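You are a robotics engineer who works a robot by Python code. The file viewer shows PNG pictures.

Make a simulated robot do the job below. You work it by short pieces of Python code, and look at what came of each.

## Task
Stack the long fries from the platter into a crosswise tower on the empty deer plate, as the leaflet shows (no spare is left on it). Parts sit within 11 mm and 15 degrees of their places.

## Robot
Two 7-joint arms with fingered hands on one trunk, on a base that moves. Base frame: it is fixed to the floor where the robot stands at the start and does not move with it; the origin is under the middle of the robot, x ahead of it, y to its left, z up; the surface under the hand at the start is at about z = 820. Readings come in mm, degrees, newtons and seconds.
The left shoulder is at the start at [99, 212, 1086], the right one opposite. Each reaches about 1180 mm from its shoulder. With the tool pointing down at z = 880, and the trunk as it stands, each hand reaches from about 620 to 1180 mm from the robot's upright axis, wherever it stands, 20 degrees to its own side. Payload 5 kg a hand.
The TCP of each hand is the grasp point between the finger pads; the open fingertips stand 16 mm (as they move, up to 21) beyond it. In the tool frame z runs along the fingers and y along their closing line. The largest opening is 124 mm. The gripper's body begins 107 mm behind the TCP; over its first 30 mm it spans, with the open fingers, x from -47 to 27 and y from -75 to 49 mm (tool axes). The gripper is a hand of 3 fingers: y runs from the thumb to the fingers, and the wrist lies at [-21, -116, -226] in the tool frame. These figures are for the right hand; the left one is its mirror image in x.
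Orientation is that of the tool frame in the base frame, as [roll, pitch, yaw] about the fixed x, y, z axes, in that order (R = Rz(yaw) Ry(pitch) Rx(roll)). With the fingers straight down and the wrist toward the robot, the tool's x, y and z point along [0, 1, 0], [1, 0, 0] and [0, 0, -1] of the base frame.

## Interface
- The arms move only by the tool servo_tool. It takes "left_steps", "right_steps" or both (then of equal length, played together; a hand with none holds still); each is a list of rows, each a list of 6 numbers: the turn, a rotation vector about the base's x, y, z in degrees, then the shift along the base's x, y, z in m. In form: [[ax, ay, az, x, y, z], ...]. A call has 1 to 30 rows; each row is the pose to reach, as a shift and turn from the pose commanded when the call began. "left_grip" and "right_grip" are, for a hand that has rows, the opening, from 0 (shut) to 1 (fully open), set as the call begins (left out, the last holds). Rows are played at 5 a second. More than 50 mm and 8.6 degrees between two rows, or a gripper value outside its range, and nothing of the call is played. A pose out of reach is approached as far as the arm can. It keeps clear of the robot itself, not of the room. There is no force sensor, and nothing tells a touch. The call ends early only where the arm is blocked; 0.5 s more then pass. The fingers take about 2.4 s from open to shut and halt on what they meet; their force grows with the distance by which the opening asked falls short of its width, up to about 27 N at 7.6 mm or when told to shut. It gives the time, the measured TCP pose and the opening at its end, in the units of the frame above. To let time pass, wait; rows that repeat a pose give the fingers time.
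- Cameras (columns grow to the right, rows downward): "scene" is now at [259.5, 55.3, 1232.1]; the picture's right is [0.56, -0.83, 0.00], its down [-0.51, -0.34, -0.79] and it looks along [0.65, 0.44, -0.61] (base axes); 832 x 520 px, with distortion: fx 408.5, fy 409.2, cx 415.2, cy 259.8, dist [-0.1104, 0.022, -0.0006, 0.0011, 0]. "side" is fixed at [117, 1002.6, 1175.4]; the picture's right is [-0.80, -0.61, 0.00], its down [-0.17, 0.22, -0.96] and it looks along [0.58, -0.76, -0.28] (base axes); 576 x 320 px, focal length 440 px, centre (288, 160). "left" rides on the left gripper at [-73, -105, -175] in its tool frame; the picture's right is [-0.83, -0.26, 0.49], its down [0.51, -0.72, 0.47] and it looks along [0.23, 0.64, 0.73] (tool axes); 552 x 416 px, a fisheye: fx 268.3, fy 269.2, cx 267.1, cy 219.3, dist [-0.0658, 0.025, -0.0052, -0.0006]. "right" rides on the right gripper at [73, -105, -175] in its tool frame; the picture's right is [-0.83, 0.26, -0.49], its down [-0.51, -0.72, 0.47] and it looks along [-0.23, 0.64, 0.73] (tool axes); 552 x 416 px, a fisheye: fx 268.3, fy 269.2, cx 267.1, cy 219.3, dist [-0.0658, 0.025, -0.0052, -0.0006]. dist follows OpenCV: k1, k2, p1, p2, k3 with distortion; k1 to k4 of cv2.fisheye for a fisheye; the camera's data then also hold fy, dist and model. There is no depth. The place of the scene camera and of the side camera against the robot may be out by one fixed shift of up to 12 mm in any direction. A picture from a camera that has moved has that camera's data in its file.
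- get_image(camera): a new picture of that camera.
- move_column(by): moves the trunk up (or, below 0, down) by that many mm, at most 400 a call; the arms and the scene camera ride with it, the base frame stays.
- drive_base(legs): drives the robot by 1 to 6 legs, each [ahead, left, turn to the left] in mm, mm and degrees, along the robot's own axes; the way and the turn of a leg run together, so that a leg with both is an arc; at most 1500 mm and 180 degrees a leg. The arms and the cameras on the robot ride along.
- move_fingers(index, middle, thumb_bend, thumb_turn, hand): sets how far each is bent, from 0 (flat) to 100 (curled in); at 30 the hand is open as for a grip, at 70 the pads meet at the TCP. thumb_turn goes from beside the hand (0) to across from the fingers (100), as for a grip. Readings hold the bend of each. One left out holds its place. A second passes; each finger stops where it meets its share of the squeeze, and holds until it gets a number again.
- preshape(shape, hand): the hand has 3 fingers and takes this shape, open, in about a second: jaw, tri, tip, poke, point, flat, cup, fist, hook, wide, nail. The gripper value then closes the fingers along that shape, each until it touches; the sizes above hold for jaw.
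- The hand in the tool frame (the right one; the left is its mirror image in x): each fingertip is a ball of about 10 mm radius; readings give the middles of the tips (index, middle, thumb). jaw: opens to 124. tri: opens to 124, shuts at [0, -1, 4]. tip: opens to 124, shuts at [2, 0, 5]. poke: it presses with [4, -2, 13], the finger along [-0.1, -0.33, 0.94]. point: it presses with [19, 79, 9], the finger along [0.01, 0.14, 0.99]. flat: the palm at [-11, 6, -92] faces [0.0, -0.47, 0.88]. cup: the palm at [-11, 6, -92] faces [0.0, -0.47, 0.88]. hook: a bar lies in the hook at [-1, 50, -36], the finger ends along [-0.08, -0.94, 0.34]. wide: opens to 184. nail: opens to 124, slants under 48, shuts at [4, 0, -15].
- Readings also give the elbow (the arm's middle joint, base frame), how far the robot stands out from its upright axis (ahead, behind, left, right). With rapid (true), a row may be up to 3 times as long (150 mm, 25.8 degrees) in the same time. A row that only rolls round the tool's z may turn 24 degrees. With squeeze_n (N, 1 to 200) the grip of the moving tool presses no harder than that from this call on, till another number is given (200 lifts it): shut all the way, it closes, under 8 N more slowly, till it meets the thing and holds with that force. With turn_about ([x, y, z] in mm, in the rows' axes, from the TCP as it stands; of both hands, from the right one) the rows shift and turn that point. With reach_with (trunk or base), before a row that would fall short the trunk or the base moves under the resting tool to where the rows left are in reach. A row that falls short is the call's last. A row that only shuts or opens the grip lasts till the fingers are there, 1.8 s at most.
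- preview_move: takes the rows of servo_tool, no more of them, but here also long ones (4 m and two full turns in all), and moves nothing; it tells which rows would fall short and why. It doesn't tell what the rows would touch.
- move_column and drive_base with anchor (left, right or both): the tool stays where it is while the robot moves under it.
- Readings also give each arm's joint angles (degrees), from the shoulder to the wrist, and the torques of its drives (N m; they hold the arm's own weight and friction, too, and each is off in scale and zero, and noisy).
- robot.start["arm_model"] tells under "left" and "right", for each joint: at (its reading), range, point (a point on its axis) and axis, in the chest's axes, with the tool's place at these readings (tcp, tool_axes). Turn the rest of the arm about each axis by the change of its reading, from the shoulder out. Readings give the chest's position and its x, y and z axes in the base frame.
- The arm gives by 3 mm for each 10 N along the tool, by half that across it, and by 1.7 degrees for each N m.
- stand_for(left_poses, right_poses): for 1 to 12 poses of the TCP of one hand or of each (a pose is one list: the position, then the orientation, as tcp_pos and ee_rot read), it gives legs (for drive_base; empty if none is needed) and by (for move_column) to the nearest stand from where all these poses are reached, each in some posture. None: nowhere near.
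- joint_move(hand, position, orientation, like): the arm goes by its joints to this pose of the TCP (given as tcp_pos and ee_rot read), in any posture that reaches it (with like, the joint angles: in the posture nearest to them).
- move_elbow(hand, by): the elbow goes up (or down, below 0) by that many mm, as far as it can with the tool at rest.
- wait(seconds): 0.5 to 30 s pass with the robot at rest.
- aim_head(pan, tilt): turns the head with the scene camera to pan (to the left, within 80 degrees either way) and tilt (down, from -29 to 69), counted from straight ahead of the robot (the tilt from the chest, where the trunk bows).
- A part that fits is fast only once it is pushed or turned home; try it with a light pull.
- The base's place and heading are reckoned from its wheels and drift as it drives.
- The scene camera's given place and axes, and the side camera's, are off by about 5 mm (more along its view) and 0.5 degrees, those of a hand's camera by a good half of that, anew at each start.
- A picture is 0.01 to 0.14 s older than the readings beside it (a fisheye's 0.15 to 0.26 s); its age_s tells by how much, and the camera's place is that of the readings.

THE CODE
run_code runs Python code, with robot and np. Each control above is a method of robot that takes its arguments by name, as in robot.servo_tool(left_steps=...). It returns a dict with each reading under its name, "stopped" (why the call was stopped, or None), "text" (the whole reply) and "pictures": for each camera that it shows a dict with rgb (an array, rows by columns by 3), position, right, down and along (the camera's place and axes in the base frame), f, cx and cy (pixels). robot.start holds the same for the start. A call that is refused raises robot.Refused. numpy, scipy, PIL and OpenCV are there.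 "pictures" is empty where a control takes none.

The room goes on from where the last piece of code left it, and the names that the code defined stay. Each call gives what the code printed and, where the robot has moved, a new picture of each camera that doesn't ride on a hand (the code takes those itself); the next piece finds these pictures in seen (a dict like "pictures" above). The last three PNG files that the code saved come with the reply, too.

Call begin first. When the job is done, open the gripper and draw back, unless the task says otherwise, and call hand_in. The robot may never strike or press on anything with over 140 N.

Request:
begin()

```text
The code runs in /workdir/runs/start0.
clock: 0.0
left_tcp_pos: [419.0, 527.3, 1127.8]
left_ee_rot: [180.0, 0.0, 89.9]
left_gripper_width: 123.5
left_shape: jaw
left_bend: [30.0, 30.0, 30.0, 97.0]
left_fingertips: [[-8.4, 71.3, 4.7], [15.7, 71.0, 5.3], [0.1, -71.6, 2.2]]
left_joint angles: [22.8, 74.4, 70.5, 126.9, 93.4, -111.1, 23.7]
left_joint torques: [8.29, 42.42, 6.98, -0.9, -0.67, 1.11, 0.19]
left_elbow: [86.8, 681.1, 987.6]
right_tcp_pos: [692.7, 99.7, 1050.5]
right_ee_rot: [180.0, 0.0, 90.0]
right_gripper_width: 123.6
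right_shape: jaw
right_bend: [30.0, 30.0, 30.0, 97.0]
right_fingertips: [[9.2, 71.0, 4.4], [-15.3, 72.0, 5.0], [0.4, -72.0, 1.8]]
right_joint angles: [120.6, 15.1, -59.6, 109.5, 53.2, -115.2, 74.5]
right_joint torques: [38.36, -2.94, 16.88, 0.79, -1.31, 0.3, -0.03]
right_elbow: [568.2, -304.3, 1059.4]
trunk travel left (down, up): [-275.0, 288.0]
robot x, y, heading: [1.5, -1.7, -0.0]
stands out: [788.0, 297.0, 761.0, 388.0]
chest position: [83.3, 0.3, 1098.5]
chest axes: [[0.8074, 0.0, -0.59], [0.0, 1.0, 0.0], [0.59, 0.0, 0.8074]]
head pan, tilt: [34.1, 37.9]
at 0 s; pictures: scene, side
```

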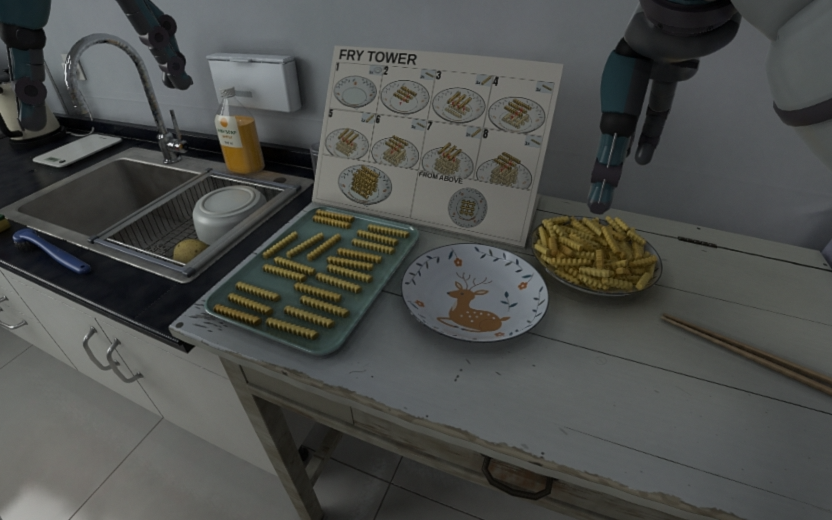

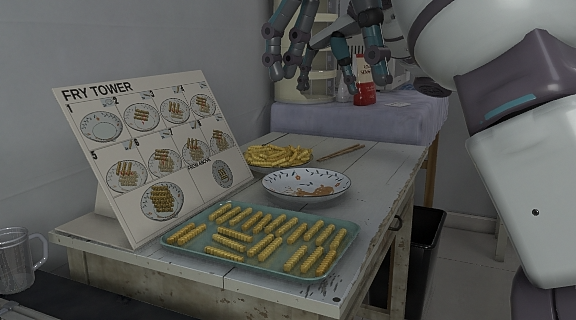

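```python
from PIL import Image
import cv2, json
print(robot.start.keys())
print(robot.start['arm_model'])
for c in ['scene','left','right']:
    r=robot.get_image(camera=c)
    p=r['pictures'][c]
    print(c,{k:v for k,v in p.items() if k!='rgb'})
    im=Image.fromarray(p['rgb'])
    if c=='scene':
        im.crop((300,30,580,260)).resize((1400,1150),Image.LANCZOS).save('leaf.png')
    else:
        im.resize((1104,832),Image.LANCZOS).save(c+'.png')
```

```text
dict_keys(['stopped', 'text', 'clock', 'left_tcp_pos', 'left_ee_rot', 'left_gripper_width', 'left_shape', 'left_bend', 'left_fingertips', 'left_joint angles', 'left_joint torques', 'left_elbow', 'right_tcp_pos', 'right_ee_rot', 'right_gripper_width', 'right_shape', 'right_bend', 'right_fingertips', 'right_joint angles', 'right_joint torques', 'right_elbow', 'trunk travel left (down, up)', 'robot x, y, heading', 'stands out', 'chest position', 'chest axes', 'head pan, tilt', 'pictures', 'arm_model'])
{'left': {'at': [22.78, 74.37, 70.49, 126.91, 93.43, -111.12, 23.73], 'range': [[-66.0, 170.0], [-23.0, 147.0], [-147.0, 147.0], [2.0, 144.0], [-164.0, 164.0], [-115.0, 115.0], [-172.0, 172.0]], 'point': [[20.0, 127.9, 0.0], [20.0, 211.7, 0.0], [35.0, 349.9, -35.6], [68.3, 681.6, -84.1], [56.6, 661.6, 59.8], [27.3, 548.9, 336.6], [79.9, 548.9, 320.7]], 'axis': [[0.0, -1.0, 0.0], [0.922, 0.0, 0.3872], [-0.1043, -0.963, 0.2484], [0.9936, -0.09, 0.0685], [0.0976, 0.3754, -0.9217], [-0.1166, -0.9154, -0.3852], [-0.9571, 0.0, 0.2897]], 'slides': [False, False, False, False, False, False, False], 'tcp': [253.8, 527.6, 222.9], 'tool_axes': [[0.0, 1.0, 0.0], [0.8074, 0.0, 0.59], [0.59, 0.0, -0.8074]]}, 'right': {'at': [120.62, 15.12, -59.63, 109.47, 53.21, -115.17, 74.52], 'range': [[-66.0, 170.0], [-23.0, 147.0], [-147.0, 147.0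], [2.0, 144.0], [-164.0, 164.0], [-115.0, 115.0], [-172.0, 172.0]], 'point': [[20.0, -128.0, 0.0], [20.0, -211.7, 0.0], [139.2, -249.2, 70.6], [415.2, -306.6, 254.9], [394.9, -182.2, 328.2], [293.7, 79.7, 434.7], [346.3, 79.7, 418.7]], 'axis': [[0.0, -1.0, 0.0], [0.5093, 0.0, -0.8606], [0.8308, -0.2609, 0.4916], [-0.5529, -0.488, 0.6754], [-0.337, 0.8723, 0.3544], [0.2792, -0.2669, 0.9224], [0.9571, 0.0, -0.2897]], 'slides': [False, False, False, False, False, False, False], 'tcp': [520.2, 101.0, 320.9], 'tool_axes': [[0.0, 1.0, 0.0], [0.8074, 0.0, 0.59], [0.59, 0.0, -0.8074]]}}
scene {'position': array([ 259.5,   55.3, 1232.1]), 'right': array([ 0.5608, -0.828 ,  0.    ]), 'down': array([-0.509 , -0.3447, -0.7887]), 'along': array([ 0.653 ,  0.4423, -0.6148]), 'f': 408.5, 'cx': 415.2, 'cy': 259.8, 'fy': 409.2, 'dist': array([-0.1104,  0.022 , -0.0006,  0.0011,  0.    ]), 'model': 'radial', 'age_s': 0.128}
left {'position': array([ 314.6,  454.2, 1303.4]), 'right': array([-0.2621, -0.8303, -0.4917]), 'down': array([-0.7214,  0.507 , -0.4717]), 'along': array([ 0.6411,  0.2311, -0.7319]), 'f': 268.3, 'cx': 267.1, 'cy': 219.3, 'fy': 269.2, 'dist': array([-0.0658,  0.025 , -0.0052, -0.0006]), 'model': 'fisheye', 'age_s': 0.197}
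right {'position': array([ 587.5,  174.5, 1225.2]), 'right': array([ 0.2614, -0.8301,  0.4925]), 'down': array([-0.7223, -0.5068, -0.4707]), 'along': array([ 0.6403, -0.2327, -0.732 ]), 'f': 268.3, 'cx': 267.1, 'cy': 219.3, 'fy': 269.2, 'dist': array([-0.0658,  0.025 , -0.0052, -0.0006]), 'model': 'fisheye', 'age_s': 0.186}
at 0 s; pictures: leaf.png, left.png, right.png
```

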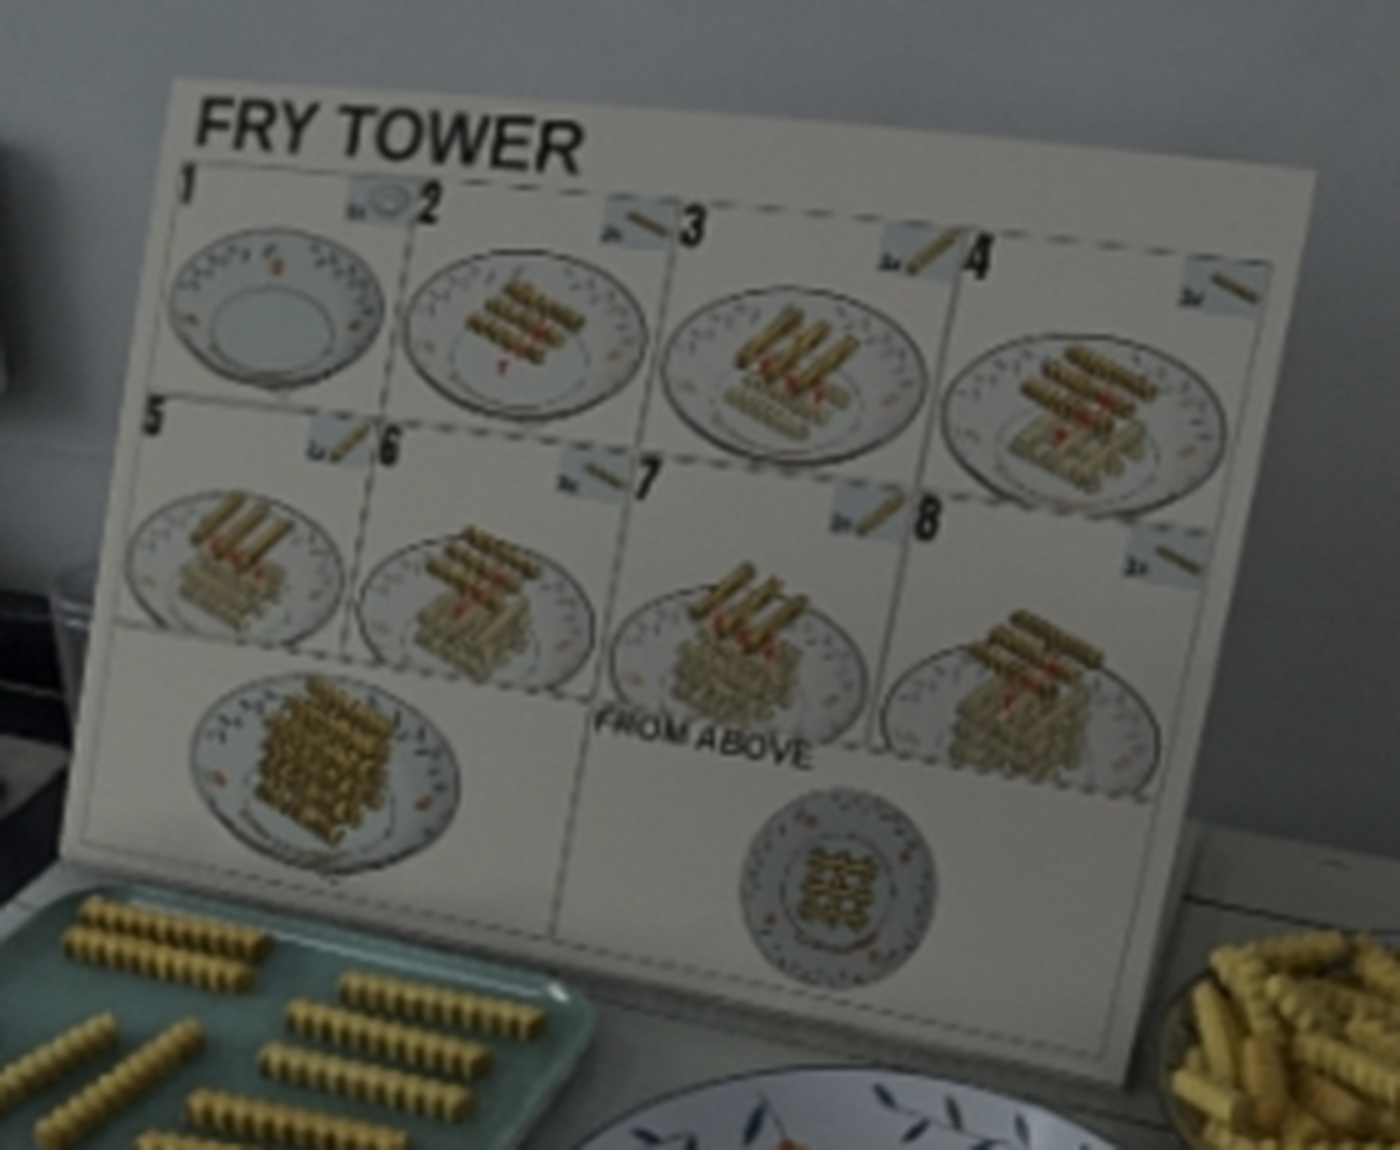

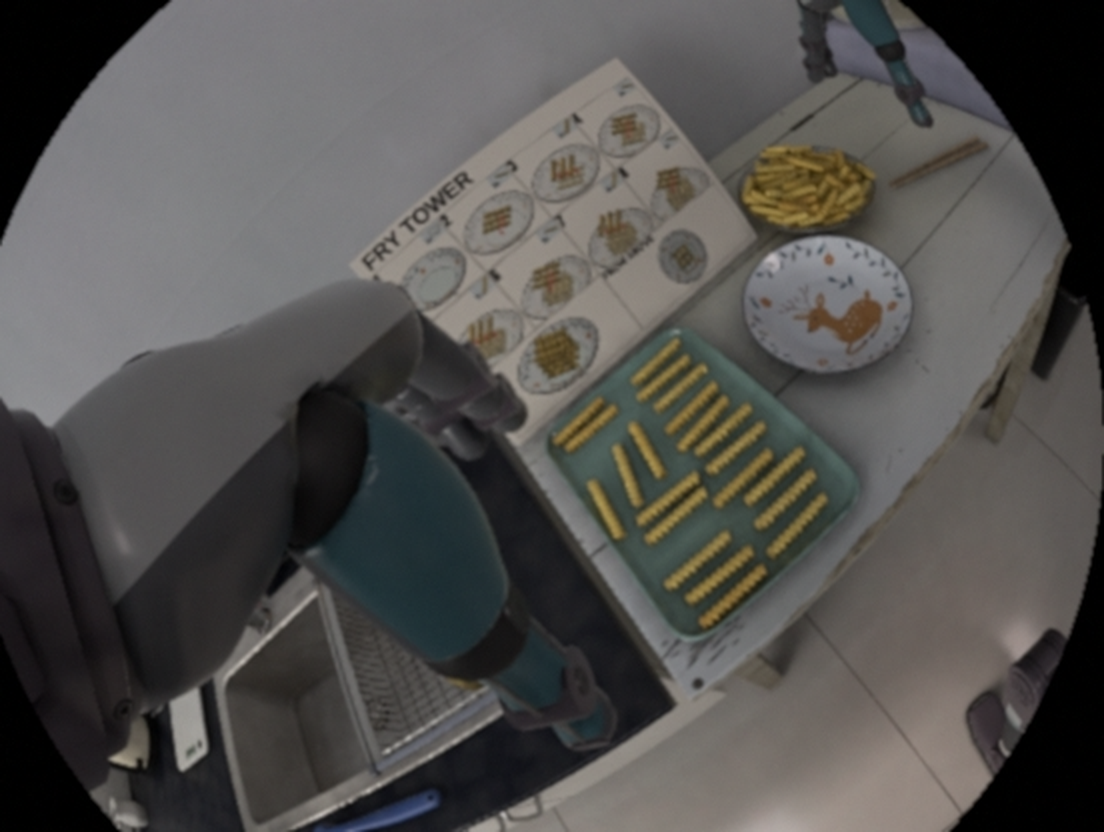

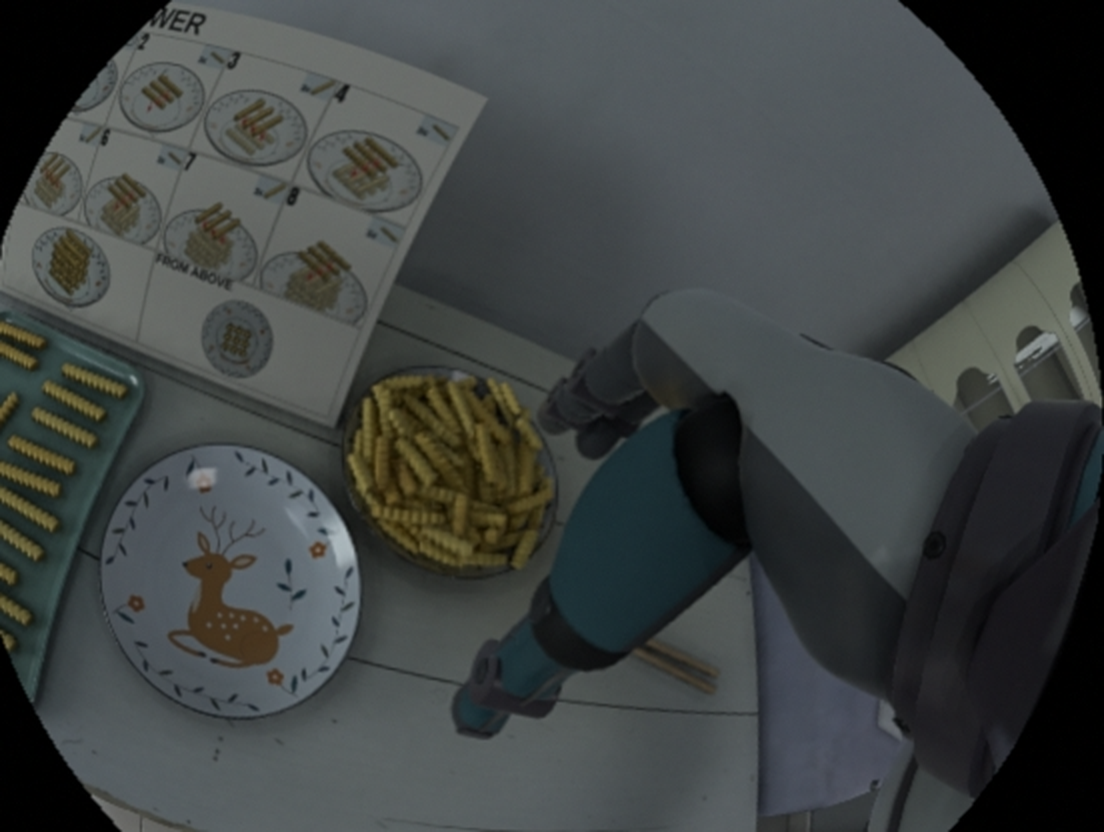

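```python
from scipy.spatial.transform import Rotation as Rot
def proj(p,P):
    P=np.asarray(P,float); sh=P.shape[:-1]; P=P.reshape(-1,3)
    d=P-p['position']
    x=d@p['right']; y=d@p['down']; z=d@p['along']
    m=p.get('model')
    fy=p.get('fy',p['f'])
    if m=='fisheye':
        r=np.hypot(x,y)+1e-12; th=np.arctan2(r,z); k=p['dist']
        td=th*(1+k[0]*th**2+k[1]*th**4+k[2]*th**6+k[3]*th**8)
        u=x/r*td; v=y/r*td
    elif m=='radial':
        a=x/z;b=y/z;r2=a*a+b*b;k1,k2,p1,p2,k3=p['dist']
        s=1+k1*r2+k2*r2**2+k3*r2**3
        u=a*s+2*p1*a*b+p2*(r2+2*a*a); v=b*s+p1*(r2+2*b*b)+2*p2*a*b
    else:
        u=x/z;v=y/z
    return np.stack([u*p['f']+p['cx'],v*fy+p['cy']],-1).reshape(sh+(2,))
def ray(p,uv):
    uv=np.asarray(uv,float); sh=uv.shape[:-1]; uv=uv.reshape(-1,2)
    fy=p.get('fy',p['f'])
    u=(uv[:,0]-p['cx'])/p['f']; v=(uv[:,1]-p['cy'])/fy
    m=p.get('model')
    if m=='fisheye':
        td=np.hypot(u,v)+1e-12; th=td.copy(); k=p['dist']
        for i in range(20):
            f=th*(1+k[0]*th**2+k[1]*th**4+k[2]*th**6+k[3]*th**8)-td
            df=1+3*k[0]*th**2+5*k[1]*th**4+7*k[2]*th**6+9*k[3]*th**8
            th-=f/df
        d=np.stack([u/td*np.sin(th),v/td*np.sin(th),np.cos(th)],-1)
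    elif m=='radial':
        a=u.copy();b=v.copy();k1,k2,p1,p2,k3=p['dist']
        for i in range(40):
            r2=a*a+b*b;s=1+k1*r2+k2*r2**2+k3*r2**3
            a,b=(u-2*p1*a*b-p2*(r2+2*a*a))/s,(v-p1*(r2+2*b*b)-2*p2*a*b)/s
        d=np.stack([a,b,np.ones_like(a)],-1)
    else: d=np.stack([u,v,np.ones_like(u)],-1)
    D=d@np.stack([p['right'],p['down'],p['along']])
    D/=np.linalg.norm(D,axis=1,keepdims=True)
    return D.reshape(sh+(3,))
def onz(p,uv,z):
    d=ray(p,uv); t=(z-p['position'][2])/d[...,2]
    return p['position']+d*t[...,None]
def tri(obs):
    A=np.zeros((3,3));b=np.zeros(3);L=[]
    for p,uv in obs:
        d=ray(p,uv);M=np.eye(3)-np.outer(d,d);A+=M;b+=M@p['position'];L.append((M,p['position']))
    X=np.linalg.solve(A,b)
    return X,[float(np.linalg.norm(M@(X-o))) for M,o in L]
def warp(p,O,U,V,w,h):
    uu,vv=np.meshgrid(np.arange(w),np.arange(h))
    P=np.asarray(O,float)+uu[...,None]*np.asarray(U,float)+vv[...,None]*np.asarray(V,float)
    q=proj(p,P).astype(np.float32)
    return cv2.remap(p['rgb'],q[...,0],q[...,1],cv2.INTER_CUBIC)
def top(p,x0,x1,y0,y1,z,s=3,grid=50,gain=1.5):
    # image up = +x, left = +y
    im=warp(p,[x1,y1,z],[0,-1/s,0],[-1/s,0,0],int((y1-y0)*s),int((x1-x0)*s))
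    im=np.clip(im*float(gain),0,255).astype(np.uint8)
    if grid:
        for x in range(int(np.ceil(x0/grid)*grid),int(x1)+1,grid):
            r=int((x1-x)*s); cv2.line(im,(0,r),(12,r),(255,0,0),1); cv2.putText(im,str(x),(14,r+4),0,0.45,(255,0,0),1)
            for y in range(int(np.ceil(y0/grid)*grid),int(y1)+1,grid):
                cv2.drawMarker(im,(int((y1-y)*s),r),(255,0,0),cv2.MARKER_CROSS,7,1)
        for y in range(int(np.ceil(y0/grid)*grid),int(y1)+1,grid):
            c=int((y1-y)*s); cv2.putText(im,str(y),(c-14,14),0,0.45,(255,0,0),1)
    return im
def save(im,n): Image.fromarray(im).save(n)
def pic(c): return robot.get_image(camera=c)['pictures'][c]
P0={c:pic(c) for c in ['scene','side','left','right']}
for c in ['scene','left','right']:
    save(top(P0[c],400,950,0,700,830,s=1.6),'t_'+c+'.png')
# leaflet corners
print(tri([(P0['scene'],(562.5,64)),(P0['left'],(309,29)),(P0['right'],(243.5,49)),(P0['side'],(201,69))]))
print(tri([(P0['scene'],(334.5,45.5)),(P0['left'],(175.5,131.5)),(P0['side'],(51,89))]))
print(tri([(P0['scene'],(525,246.5)),(P0['left'],(378.5,118)),(P0['right'],(167,212))]))
print(tri([(P0['scene'],(312,201.5)),(P0['left'],(256.5,220)),(P0['side'],(133,249))]))
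```

```text
(array([ 962.55674748,  249.11066233, 1089.58548429]), [3.1872225096015563, 2.5343186616278257, 3.345135917515345, 2.9119568745187303])
(array([ 874.36739947,  657.5335884 , 1088.67688574]), [2.302713694057231, 2.5051176416114393, 4.38512619579199])
(array([830.21340618, 217.38700654, 826.17334756]), [4.061229681691041, 2.766114007775687, 5.198987140048564])
(array([737.44260119, 627.86487097, 825.76064205]), [3.592393969702355, 8.939131532579188, 5.684163607554252])
at 0 s; pictures: t_scene.png, t_left.png, t_right.png
```

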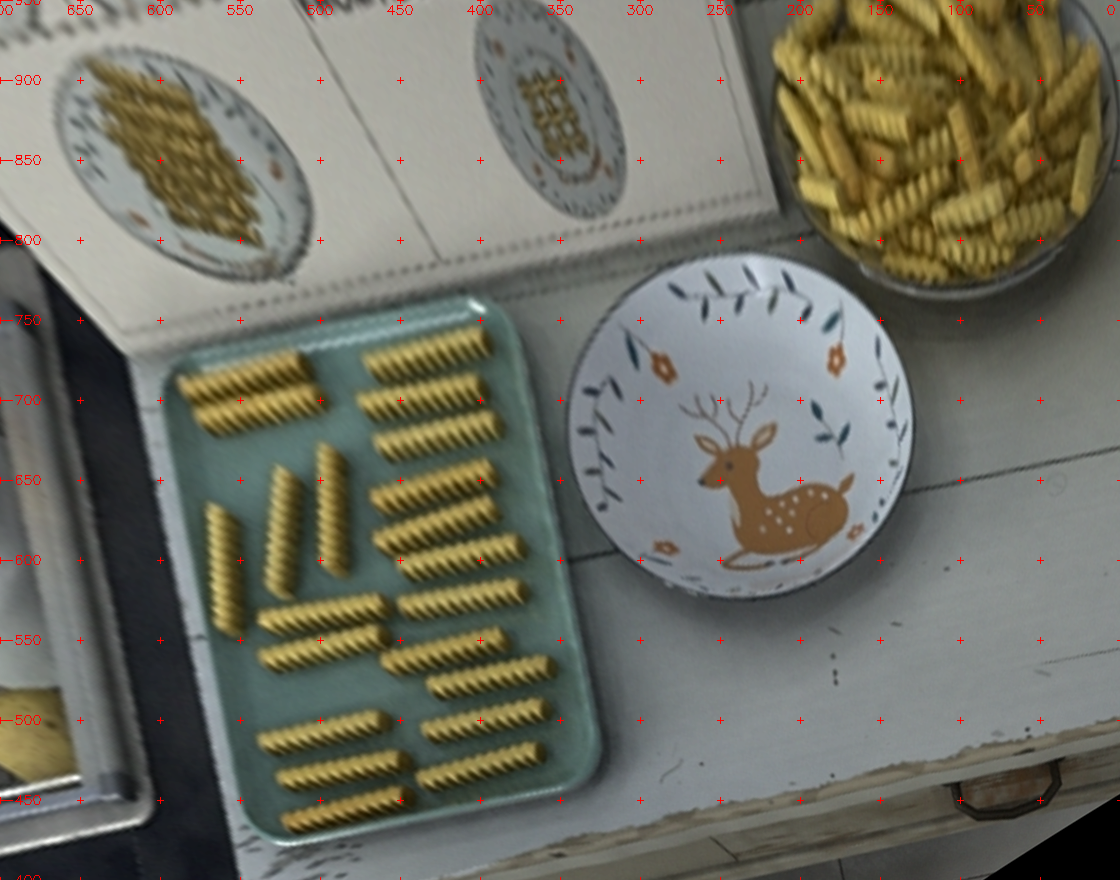

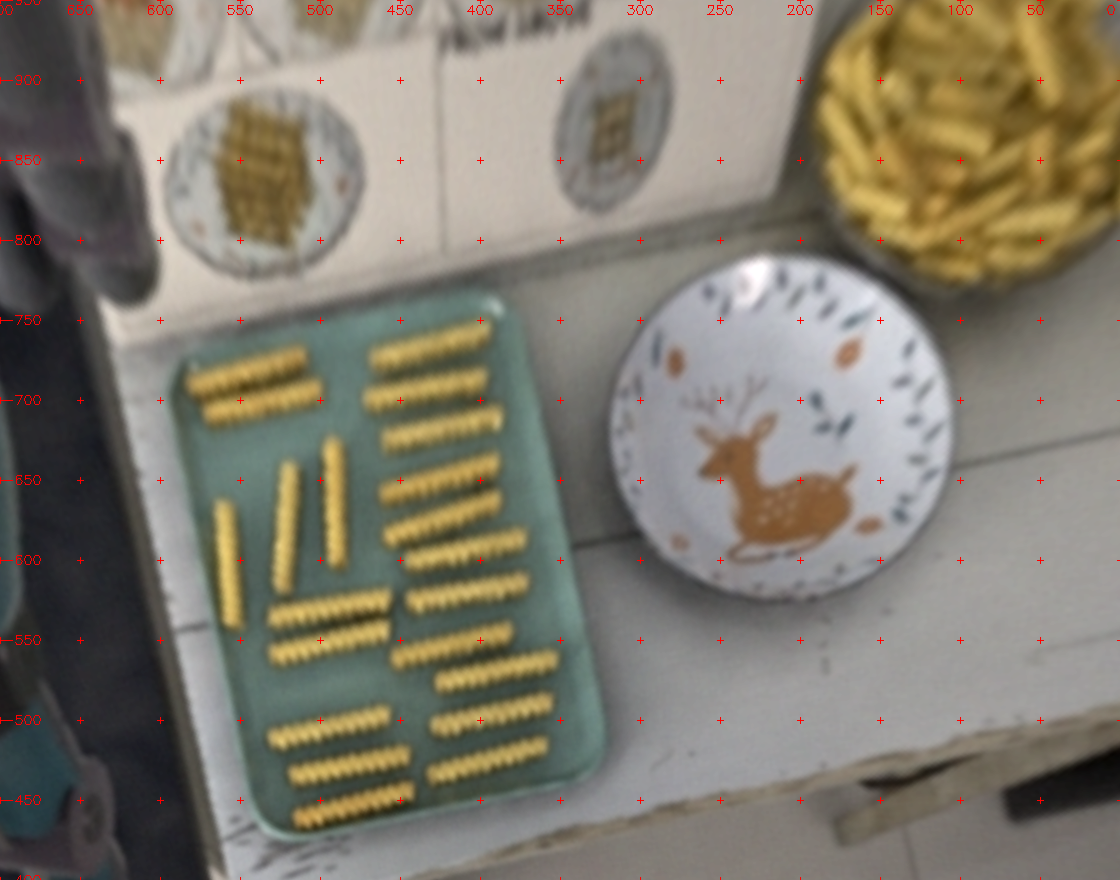

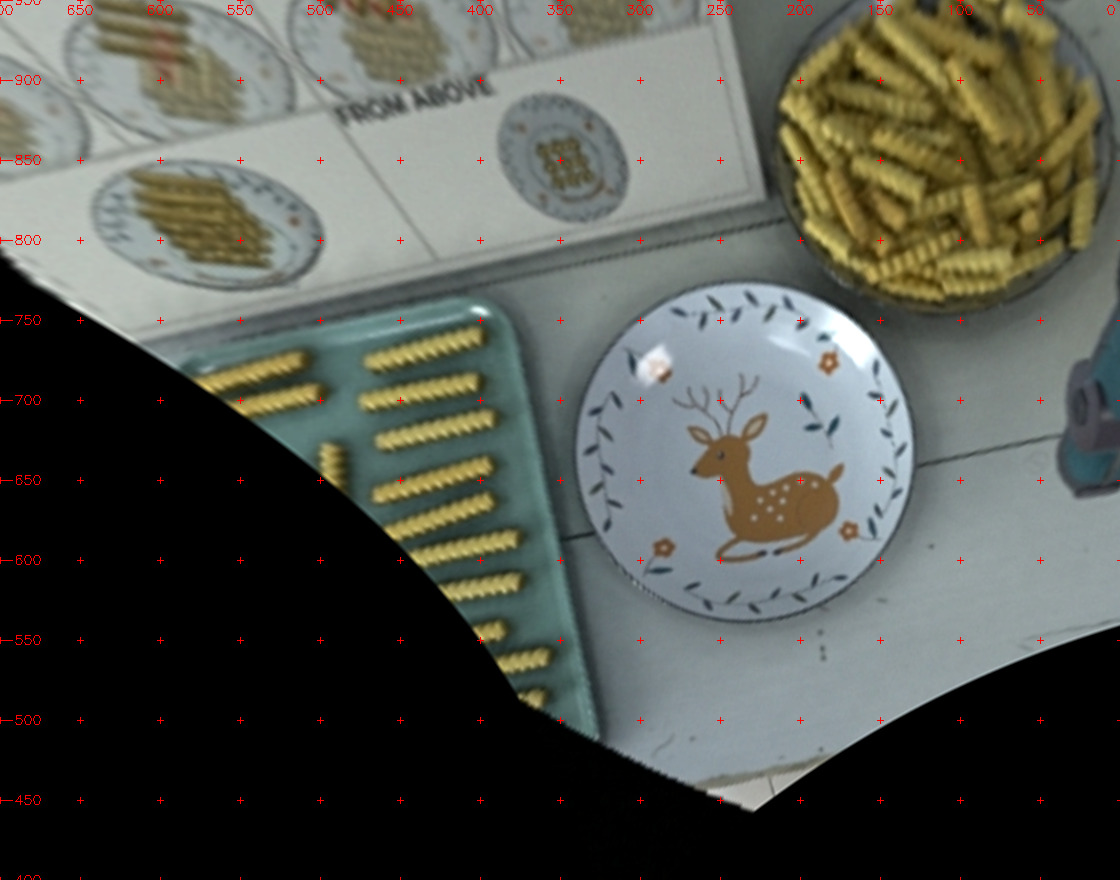

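```python
import time
r=robot.aim_head(pan=5,tilt=25)
Z=[[0,0,0,0,0,0]]
ims=[]
for sh in ['tip','nail']:
    r=robot.preshape(shape=sh,hand='right')
    row=[]
    for g in [1,0.75,0.6,0.3,0.18,0.1,0]:
        r=robot.servo_tool(right_steps=Z*2,right_grip=g)
        print(sh,g,r['right_gripper_width'],r['right_bend'],r['right_fingertips'],list(r['pictures'].keys()))
        if g in (0.6,0.1):
            pl=pic('left'); pr=pic('right'); ps=pic('scene'); pd=pic('side')
            T=np.array(r['right_tcp_pos'])+[0,0,40]
            tiles=[]
            for p in (ps,pr,pd):
                d=T-p['position']; d/=np.linalg.norm(d); U=np.cross(d,[0,0,1]);U/=np.linalg.norm(U);V=np.cross(d,U)
                tiles.append(warp(p,T-U*80-V*80,U*0.45,V*0.45,355,355))
            ims.append(np.clip(np.hstack(tiles)*2.0,0,255).astype(np.uint8))
save(np.vstack(ims[:2]),'a.png');save(np.vstack(ims[2:]),'b.png')
print(r['text'])
```

```text
tip 1 116.0 [31.0, 93.0, 30.0, 97.0] [[0.5, 70.5, 2.5], [-12.8, -3.3, -56.0], [0.4, -72.0, 1.8]] []
tip 0.75 90.2 [40.0, 93.0, 41.0, 99.0] [[-0.7, 56.3, 5.8], [-12.8, -3.3, -56.0], [-0.4, -56.6, 3.9]] []
tip 0.6 71.8 [46.0, 93.0, 47.0, 100.0] [[0.3, 46.1, 5.0], [-13.6, -4.5, -57.3], [0.6, -48.1, 4.1]] []
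tip 0.3 34.9 [58.0, 93.0, 59.0, 100.0] [[0.1, 28.2, 5.2], [-13.6, -4.5, -57.3], [0.3, -29.1, 3.7]] []
tip 0.18 23.0 [63.0, 93.0, 63.0, 100.0] [[2.3, 19.6, 4.7], [-13.6, -4.5, -57.3], [-0.7, -20.7, 2.8]] []
tip 0.1 13.8 [65.0, 93.0, 66.0, 100.0] [[3.3, 15.8, 5.3], [-13.6, -4.5, -57.3], [0.5, -14.9, 3.0]] []
tip 0 0.0 [70.0, 96.0, 70.0, 100.0] [[4.2, 5.3, 5.0], [-12.4, -4.1, -62.0], [-0.2, -6.2, 3.2]] []
nail 1 122.0 [31.0, 93.0, 30.0, 97.0] [[0.0, 69.8, 3.9], [-13.2, -4.1, -56.8], [0.4, -72.0, 2.0]] []
nail 0.75 92.2 [39.0, 93.0, 40.0, 99.0] [[-0.1, 55.6, 5.0], [-13.8, -4.4, -56.1], [0.3, -57.8, 3.2]] []
nail 0.6 72.9 [46.0, 93.0, 47.0, 100.0] [[0.2, 46.9, 4.9], [-13.1, -4.1, -56.6], [-0.4, -48.1, 4.4]] []
nail 0.3 36.7 [70.0, 93.0, 50.0, 100.0] [[4.5, 28.1, -14.9], [-13.3, -4.5, -56.5], [3.2, -29.4, -16.8]] []
nail 0.18 22.1 [72.0, 93.0, 50.0, 100.0] [[4.9, 21.2, -13.6], [-13.3, -4.5, -56.5], [2.9, -21.7, -16.3]] []
nail 0.1 11.4 [73.0, 93.0, 50.0, 100.0] [[5.7, 16.1, -14.2], [-13.3, -4.5, -56.5], [3.5, -17.0, -16.7]] []
nail 0 0.0 [76.0, 95.0, 55.0, 100.0] [[6.4, 7.3, -14.5], [-13.1, -4.4, -62.0], [3.6, -7.6, -17.2]] []
clock: 22.4
left_tcp_pos: [419.0, 527.3, 1127.8]
left_ee_rot: [180.0, 0.0, 89.9]
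left_gripper_width: 123.5
left_shape: jaw
left_bend: [30.0, 30.0, 30.0, 97.0]
left_fingertips: [[-8.4, 71.3, 4.7], [15.7, 71.0, 5.3], [0.1, -71.6, 2.2]]
left_joint angles: [22.8, 74.4, 70.5, 126.9, 93.4, -111.1, 23.7]
left_joint torques: [6.88, 43.7, 6.97, -0.38, -0.55, 1.04, 0.35]
left_elbow: [86.8, 681.1, 987.6]
right_tcp_pos: [692.7, 99.7, 1050.5]
right_ee_rot: [180.0, 0.0, 90.0]
right_gripper_width: 0.0
right_shape: nail
right_bend: [76.0, 95.0, 55.0, 100.0]
right_fingertips: [[6.4, 7.3, -14.5], [-13.1, -4.4, -62.0], [3.6, -7.6, -17.2]]
right_joint angles: [120.6, 15.1, -59.6, 109.5, 53.2, -115.2, 74.5]
right_joint torques: [38.49, -2.77, 17.01, 0.78, -1.22, 0.22, 0.02]
right_elbow: [568.2, -304.3, 1059.4]
right joints allow a turn about the tool's z of: [120.0, -230.0]
trunk travel left (down, up): [-275.0, 288.0]
robot x, y, heading: [1.5, -1.7, -0.0]
stands out: [755.0, 297.0, 761.0, 388.0]
chest position: [83.3, 0.3, 1098.5]
chest axes: [[0.8074, 0.0, -0.59], [0.0, 1.0, 0.0], [0.59, 0.0, 0.8074]]
head pan, tilt: [5.1, 25.0]
at 22 s; pictures: scene, side, a.png, b.png
```

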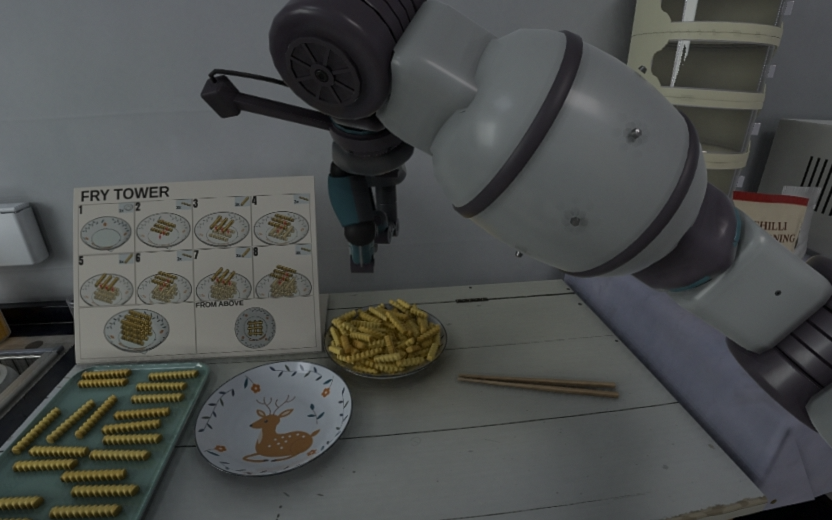

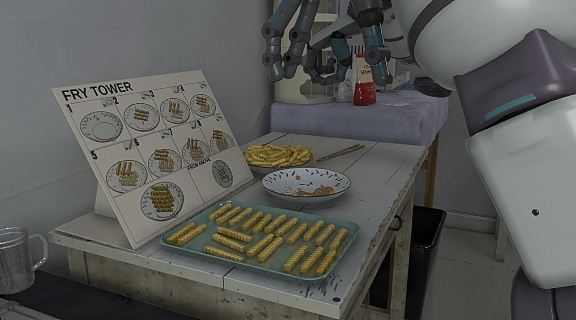

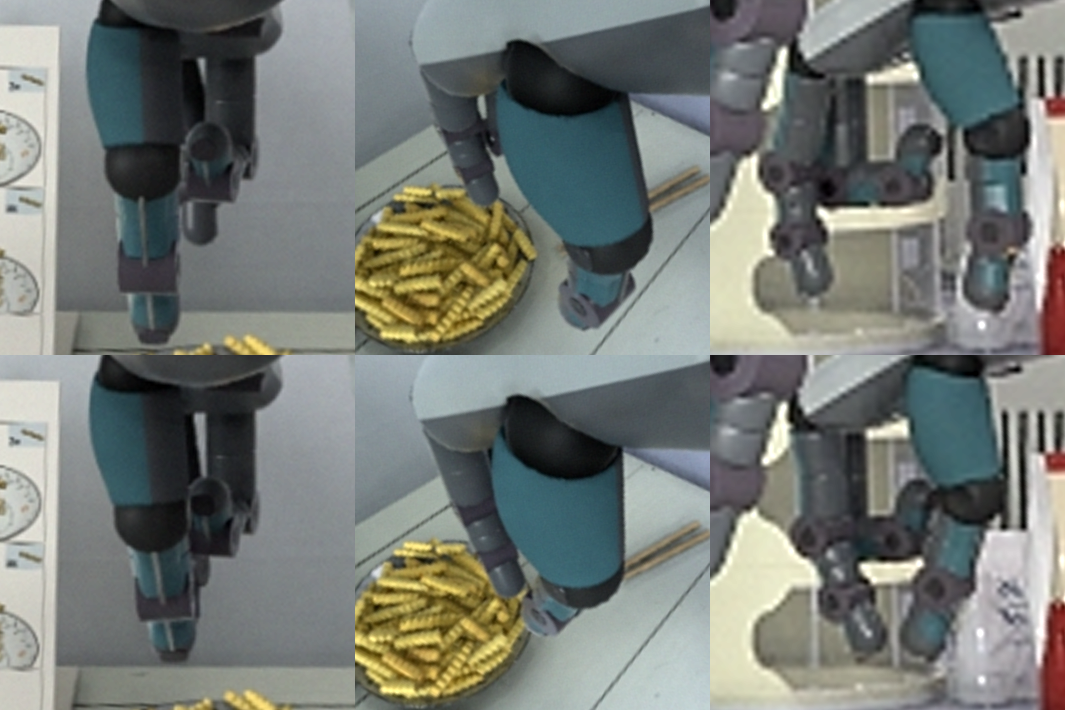

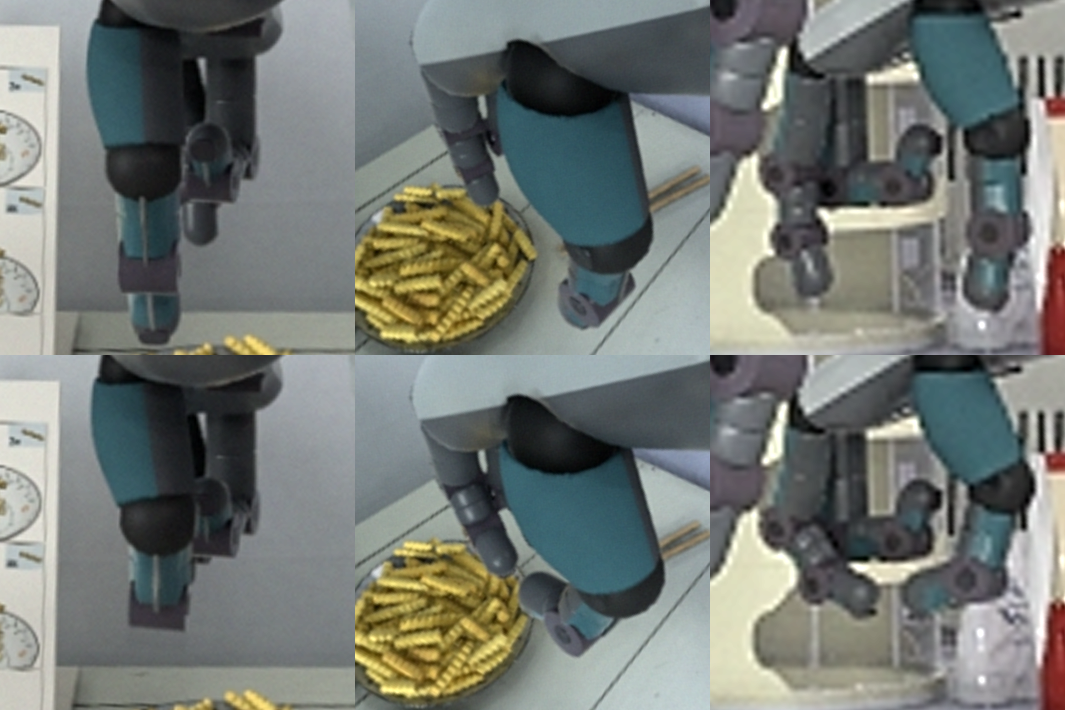

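```python
LAST=r
def RM(rpy): return Rot.from_euler('xyz',rpy,degrees=True)
def DOWN(yaw): return RM([180,0,yaw])
CMD={h:(np.array(r[h+'_tcp_pos']),RM(r[h+'_ee_rot'])) for h in ('left','right')}
def rows_to(h,way,step=30,astep=6,start=None):
    p0,R0=start or CMD[h]; rows=[]; pc,Rc=p0,R0
    for w in way:
        p,R=np.array(w[0],float),(w[1] if w[1] is not None else Rc)
        st=w[2] if len(w)>2 else step
        rv=(R*Rc.inv()).as_rotvec()
        n=max(1,int(np.ceil(max(np.linalg.norm(p-pc)/st,np.degrees(np.linalg.norm(rv))/astep)-1e-6)))
        for i in range(1,n+1):
            rows.append((pc+(p-pc)*i/n,Rot.from_rotvec(rv*i/n)*Rc))
        pc,Rc=p,R
    return rows
def rel(h,rows):
    p0,R0=CMD[h]
    return [list(map(float,np.r_[np.degrees((R*R0.inv()).as_rotvec()),(p-p0)/1000])) for p,R in rows]
def prev(h,way):
    rows=rows_to(h,way,step=400,astep=40)
    return robot.preview_move(**{h+'_steps':rel(h,rows)})
def go(h,way,step=30,astep=6,grip=None,sq=None,quiet=False,**kw):
    global LAST
    rows=rows_to(h,way,step,astep)
    while rows:
        ch,rows=rows[:30],rows[30:]
        a={h+'_steps':rel(h,ch)}
        if grip is not None: a[h+'_grip']=float(grip)
        if sq is not None: a['squeeze_n']=sq
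        r=robot.servo_tool(**a,**kw); LAST=r
        CMD[h]=ch[-1]
        e=np.array(r[h+'_tcp_pos'])-CMD[h][0]; ea=np.degrees((RM(r[h+'_ee_rot'])*CMD[h][1].inv()).magnitude())
        if r['stopped'] or np.linalg.norm(e)>6 or ea>3:
            print('!!',r['stopped'],e,ea,r['text'][:400])
            CMD[h]=(np.array(r[h+'_tcp_pos']),RM(r[h+'_ee_rot']))
            raise RuntimeError('move short')
    if not quiet: print(h,r[h+'_tcp_pos'],r[h+'_ee_rot'],'err',e.round(1),'w',r[h+'_gripper_width'])
    return r
for h,yaws in (('left',(12,102)),('right',(192,102))):
    for pos,yw in [((450,490,840),0),((730,550,840),0),((470,395,840),0),((735,435,840),0),((620,520,840),1),((665,230,850),0),((665,230,850),1),((665,230,950),0),((665,230,950),1)]:
        t=prev(h,[(pos,DOWN(yaws[yw]))])['text']
        print(h,pos,yaws[yw],t[:400].replace('\n',' | '))
```

```text
left (450, 490, 840) 12 every row is in reach | left fingertips at the last pose, as now bent (base frame): [[456.0, 419.0, 836.0], [481.0, 424.0, 835.0], [435.0, 561.0, 838.0]]
left (730, 550, 840) 12 every row is in reach | left fingertips at the last pose, as now bent (base frame): [[736.0, 479.0, 836.0], [761.0, 484.0, 835.0], [715.0, 621.0, 838.0]]
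left (470, 395, 840) 12 every row is in reach | left fingertips at the last pose, as now bent (base frame): [[476.0, 324.0, 836.0], [501.0, 329.0, 835.0], [455.0, 466.0, 838.0]]
left (735, 435, 840) 12 every row is in reach | left fingertips at the last pose, as now bent (base frame): [[741.0, 364.0, 836.0], [766.0, 369.0, 835.0], [720.0, 506.0, 838.0]]
left (620, 520, 840) 102 every row is in reach | left fingertips at the last pose, as now bent (base frame): [[692.0, 526.0, 836.0], [686.0, 551.0, 835.0], [550.0, 505.0, 838.0]]
left (665, 230, 850) 12 every row is in reach | left fingertips at the last pose, as now bent (base frame): [[671.0, 159.0, 846.0], [696.0, 164.0, 845.0], [650.0, 301.0, 848.0]]
left (665, 230, 850) 102 every row is in reach | left fingertips at the last pose, as now bent (base frame): [[737.0, 236.0, 846.0], [731.0, 261.0, 845.0], [595.0, 215.0, 848.0]]
left (665, 230, 950) 12 every row is in reach | left fingertips at the last pose, as now bent (base frame): [[671.0, 159.0, 946.0], [696.0, 164.0, 945.0], [650.0, 301.0, 948.0]]
left (665, 230, 950) 102 every row is in reach | left fingertips at the last pose, as now bent (base frame): [[737.0, 236.0, 946.0], [731.0, 261.0, 945.0], [595.0, 215.0, 948.0]]
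right (450, 490, 840) 192 every row is in reach | right fingertips at the last pose, as now bent (base frame): [[442.0, 497.0, 854.0], [463.0, 490.0, 902.0], [448.0, 483.0, 857.0]]
right (730, 550, 840) 192 right hand would fall short: row 3 (row 3: joint 2 at its end (1 is at the shoulder); short by 50.0 mm and 10.0 degrees; no clear posture reaches the last pose from here; it does with the base 71.0 mm ahead and 71.0 to the left; it does with the tool turned by [25.0, -16.0, 0.0] degrees about the base axes; with reach_with the robot looks for a place from which the rows are in reach) | right fingert
right (470, 395, 840) 192 every row is in reach | right fingertips at the last pose, as now bent (base frame): [[462.0, 402.0, 854.0], [483.0, 395.0, 902.0], [468.0, 388.0, 857.0]]
right (735, 435, 840) 192 every row is in reach | right fingertips at the last pose, as now bent (base frame): [[727.0, 442.0, 854.0], [748.0, 435.0, 902.0], [733.0, 428.0, 857.0]]
right (620, 520, 840) 102 right hand would fall short: row 2 (row 2: joint 2 at its end (1 is at the shoulder); short by 26.0 mm and 1.0 degrees; no clear posture reaches the last pose from here; it does with the base 71.0 mm ahead and 71.0 to the left; it does with the tool turned by [8.0, 13.0, 0.0] degrees about the base axes; with reach_with the robot looks for a place from which the rows are in reach) | right fingertips
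right (665, 230, 850) 192 every row is in reach | right fingertips at the last pose, as now bent (base frame): [[657.0, 237.0, 864.0], [678.0, 230.0, 912.0], [663.0, 223.0, 867.0]]
right (665, 230, 850) 102 every row is in reach | right fingertips at the last pose, as now bent (base frame): [[670.0, 239.0, 864.0], [663.0, 218.0, 912.0], [656.0, 233.0, 867.0]]
right (665, 230, 950) 192 every row is in reach | right fingertips at the last pose, as now bent (base frame): [[657.0, 237.0, 964.0], [678.0, 230.0, 1012.0], [663.0, 223.0, 967.0]]
right (665, 230, 950) 102 every row is in reach | right fingertips at the last pose, as now bent (base frame): [[670.0, 239.0, 964.0], [663.0, 218.0, 1012.0], [656.0, 233.0, 967.0]]
at 22 s; pictures: scene, side
```

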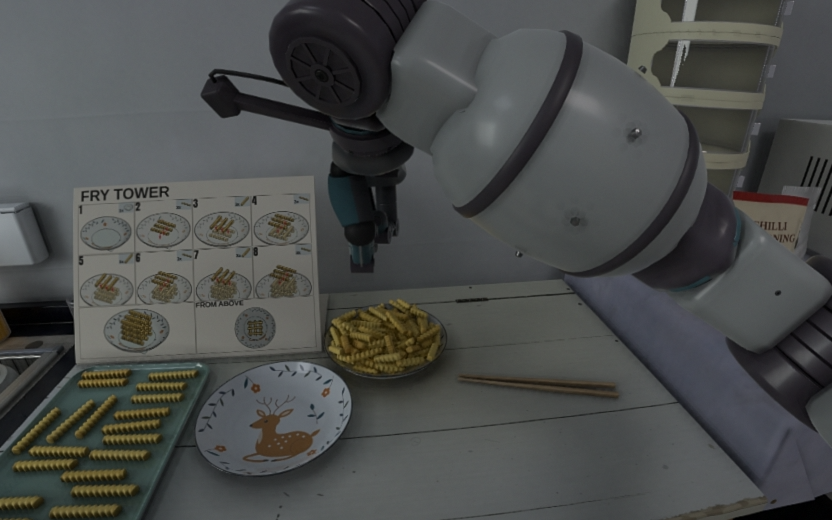

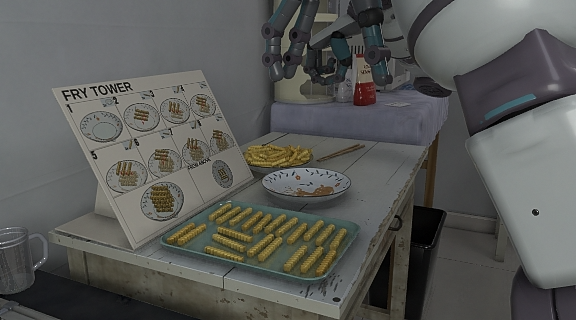

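```python
robot.preshape(shape='tip',hand='right')
r=robot.servo_tool(right_steps=Z,right_grip=0.1)
r=robot.aim_head(pan=32,tilt=42)
VIEWS=[]
def snap(c,wait=True):
    if wait: robot.wait(seconds=0.5)
    r=robot.get_image(camera=c); p=r['pictures'][c]
    if c in('left','right'):
        p['tcp']=np.array(r[c+'_tcp_pos']) if c+'_tcp_pos' in r else np.array(LAST[c+'_tcp_pos'])
        p['rot']=RM(r[c+'_ee_rot']) if c+'_ee_rot' in r else RM(LAST[c+'_ee_rot'])
    p['cam']=c
    VIEWS.append(p); return p
go('right',[((720,220,1000),DOWN(95))])
p1=snap('right')
go('right',[((750,245,930),DOWN(95))])
p2=snap('right')
print(robot.get_image(camera='right').keys())
TL=np.array([874.4,657.5,1088.7]);TR=np.array([962.6,249.1,1089.6]);BR=np.array([830.2,217.4,826.2]);BL=np.array([740,627,825.8])
U=(TR-TL)/np.linalg.norm(TR-TL);V=(BR-TR);V-=U*(V@U);print(np.linalg.norm(TR-TL),np.linalg.norm(V));V/=np.linalg.norm(V)
save(np.clip(warp(p1,TL,U/3,V/3,1260,900)*1.8,0,255).astype(np.uint8),'a.png')
save(np.clip(warp(p2,TL+U*240+V*180,U/8,V/8,1000,900)*1.8,0,255).astype(np.uint8),'b.png')
save(cv2.resize(np.clip(p2['rgb']*1.6,0,255).astype(np.uint8),None,fx=2,fy=2,interpolation=cv2.INTER_CUBIC),'c.png')
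```

```text
right [720.6, 223.0, 999.0] [-180.0, 0.4, 95.0] err [ 0.6  3.  -1. ] w 11.0
right [749.3, 247.4, 931.2] [179.9, 0.3, 95.0] err [-0.7  2.4  1.2] w 11.0
dict_keys(['stopped', 'text', 'taken', 'pictures'])
417.8164788516604 296.49302625315323
at 31 s; pictures: scene, side, a.png, b.png, c.png
```

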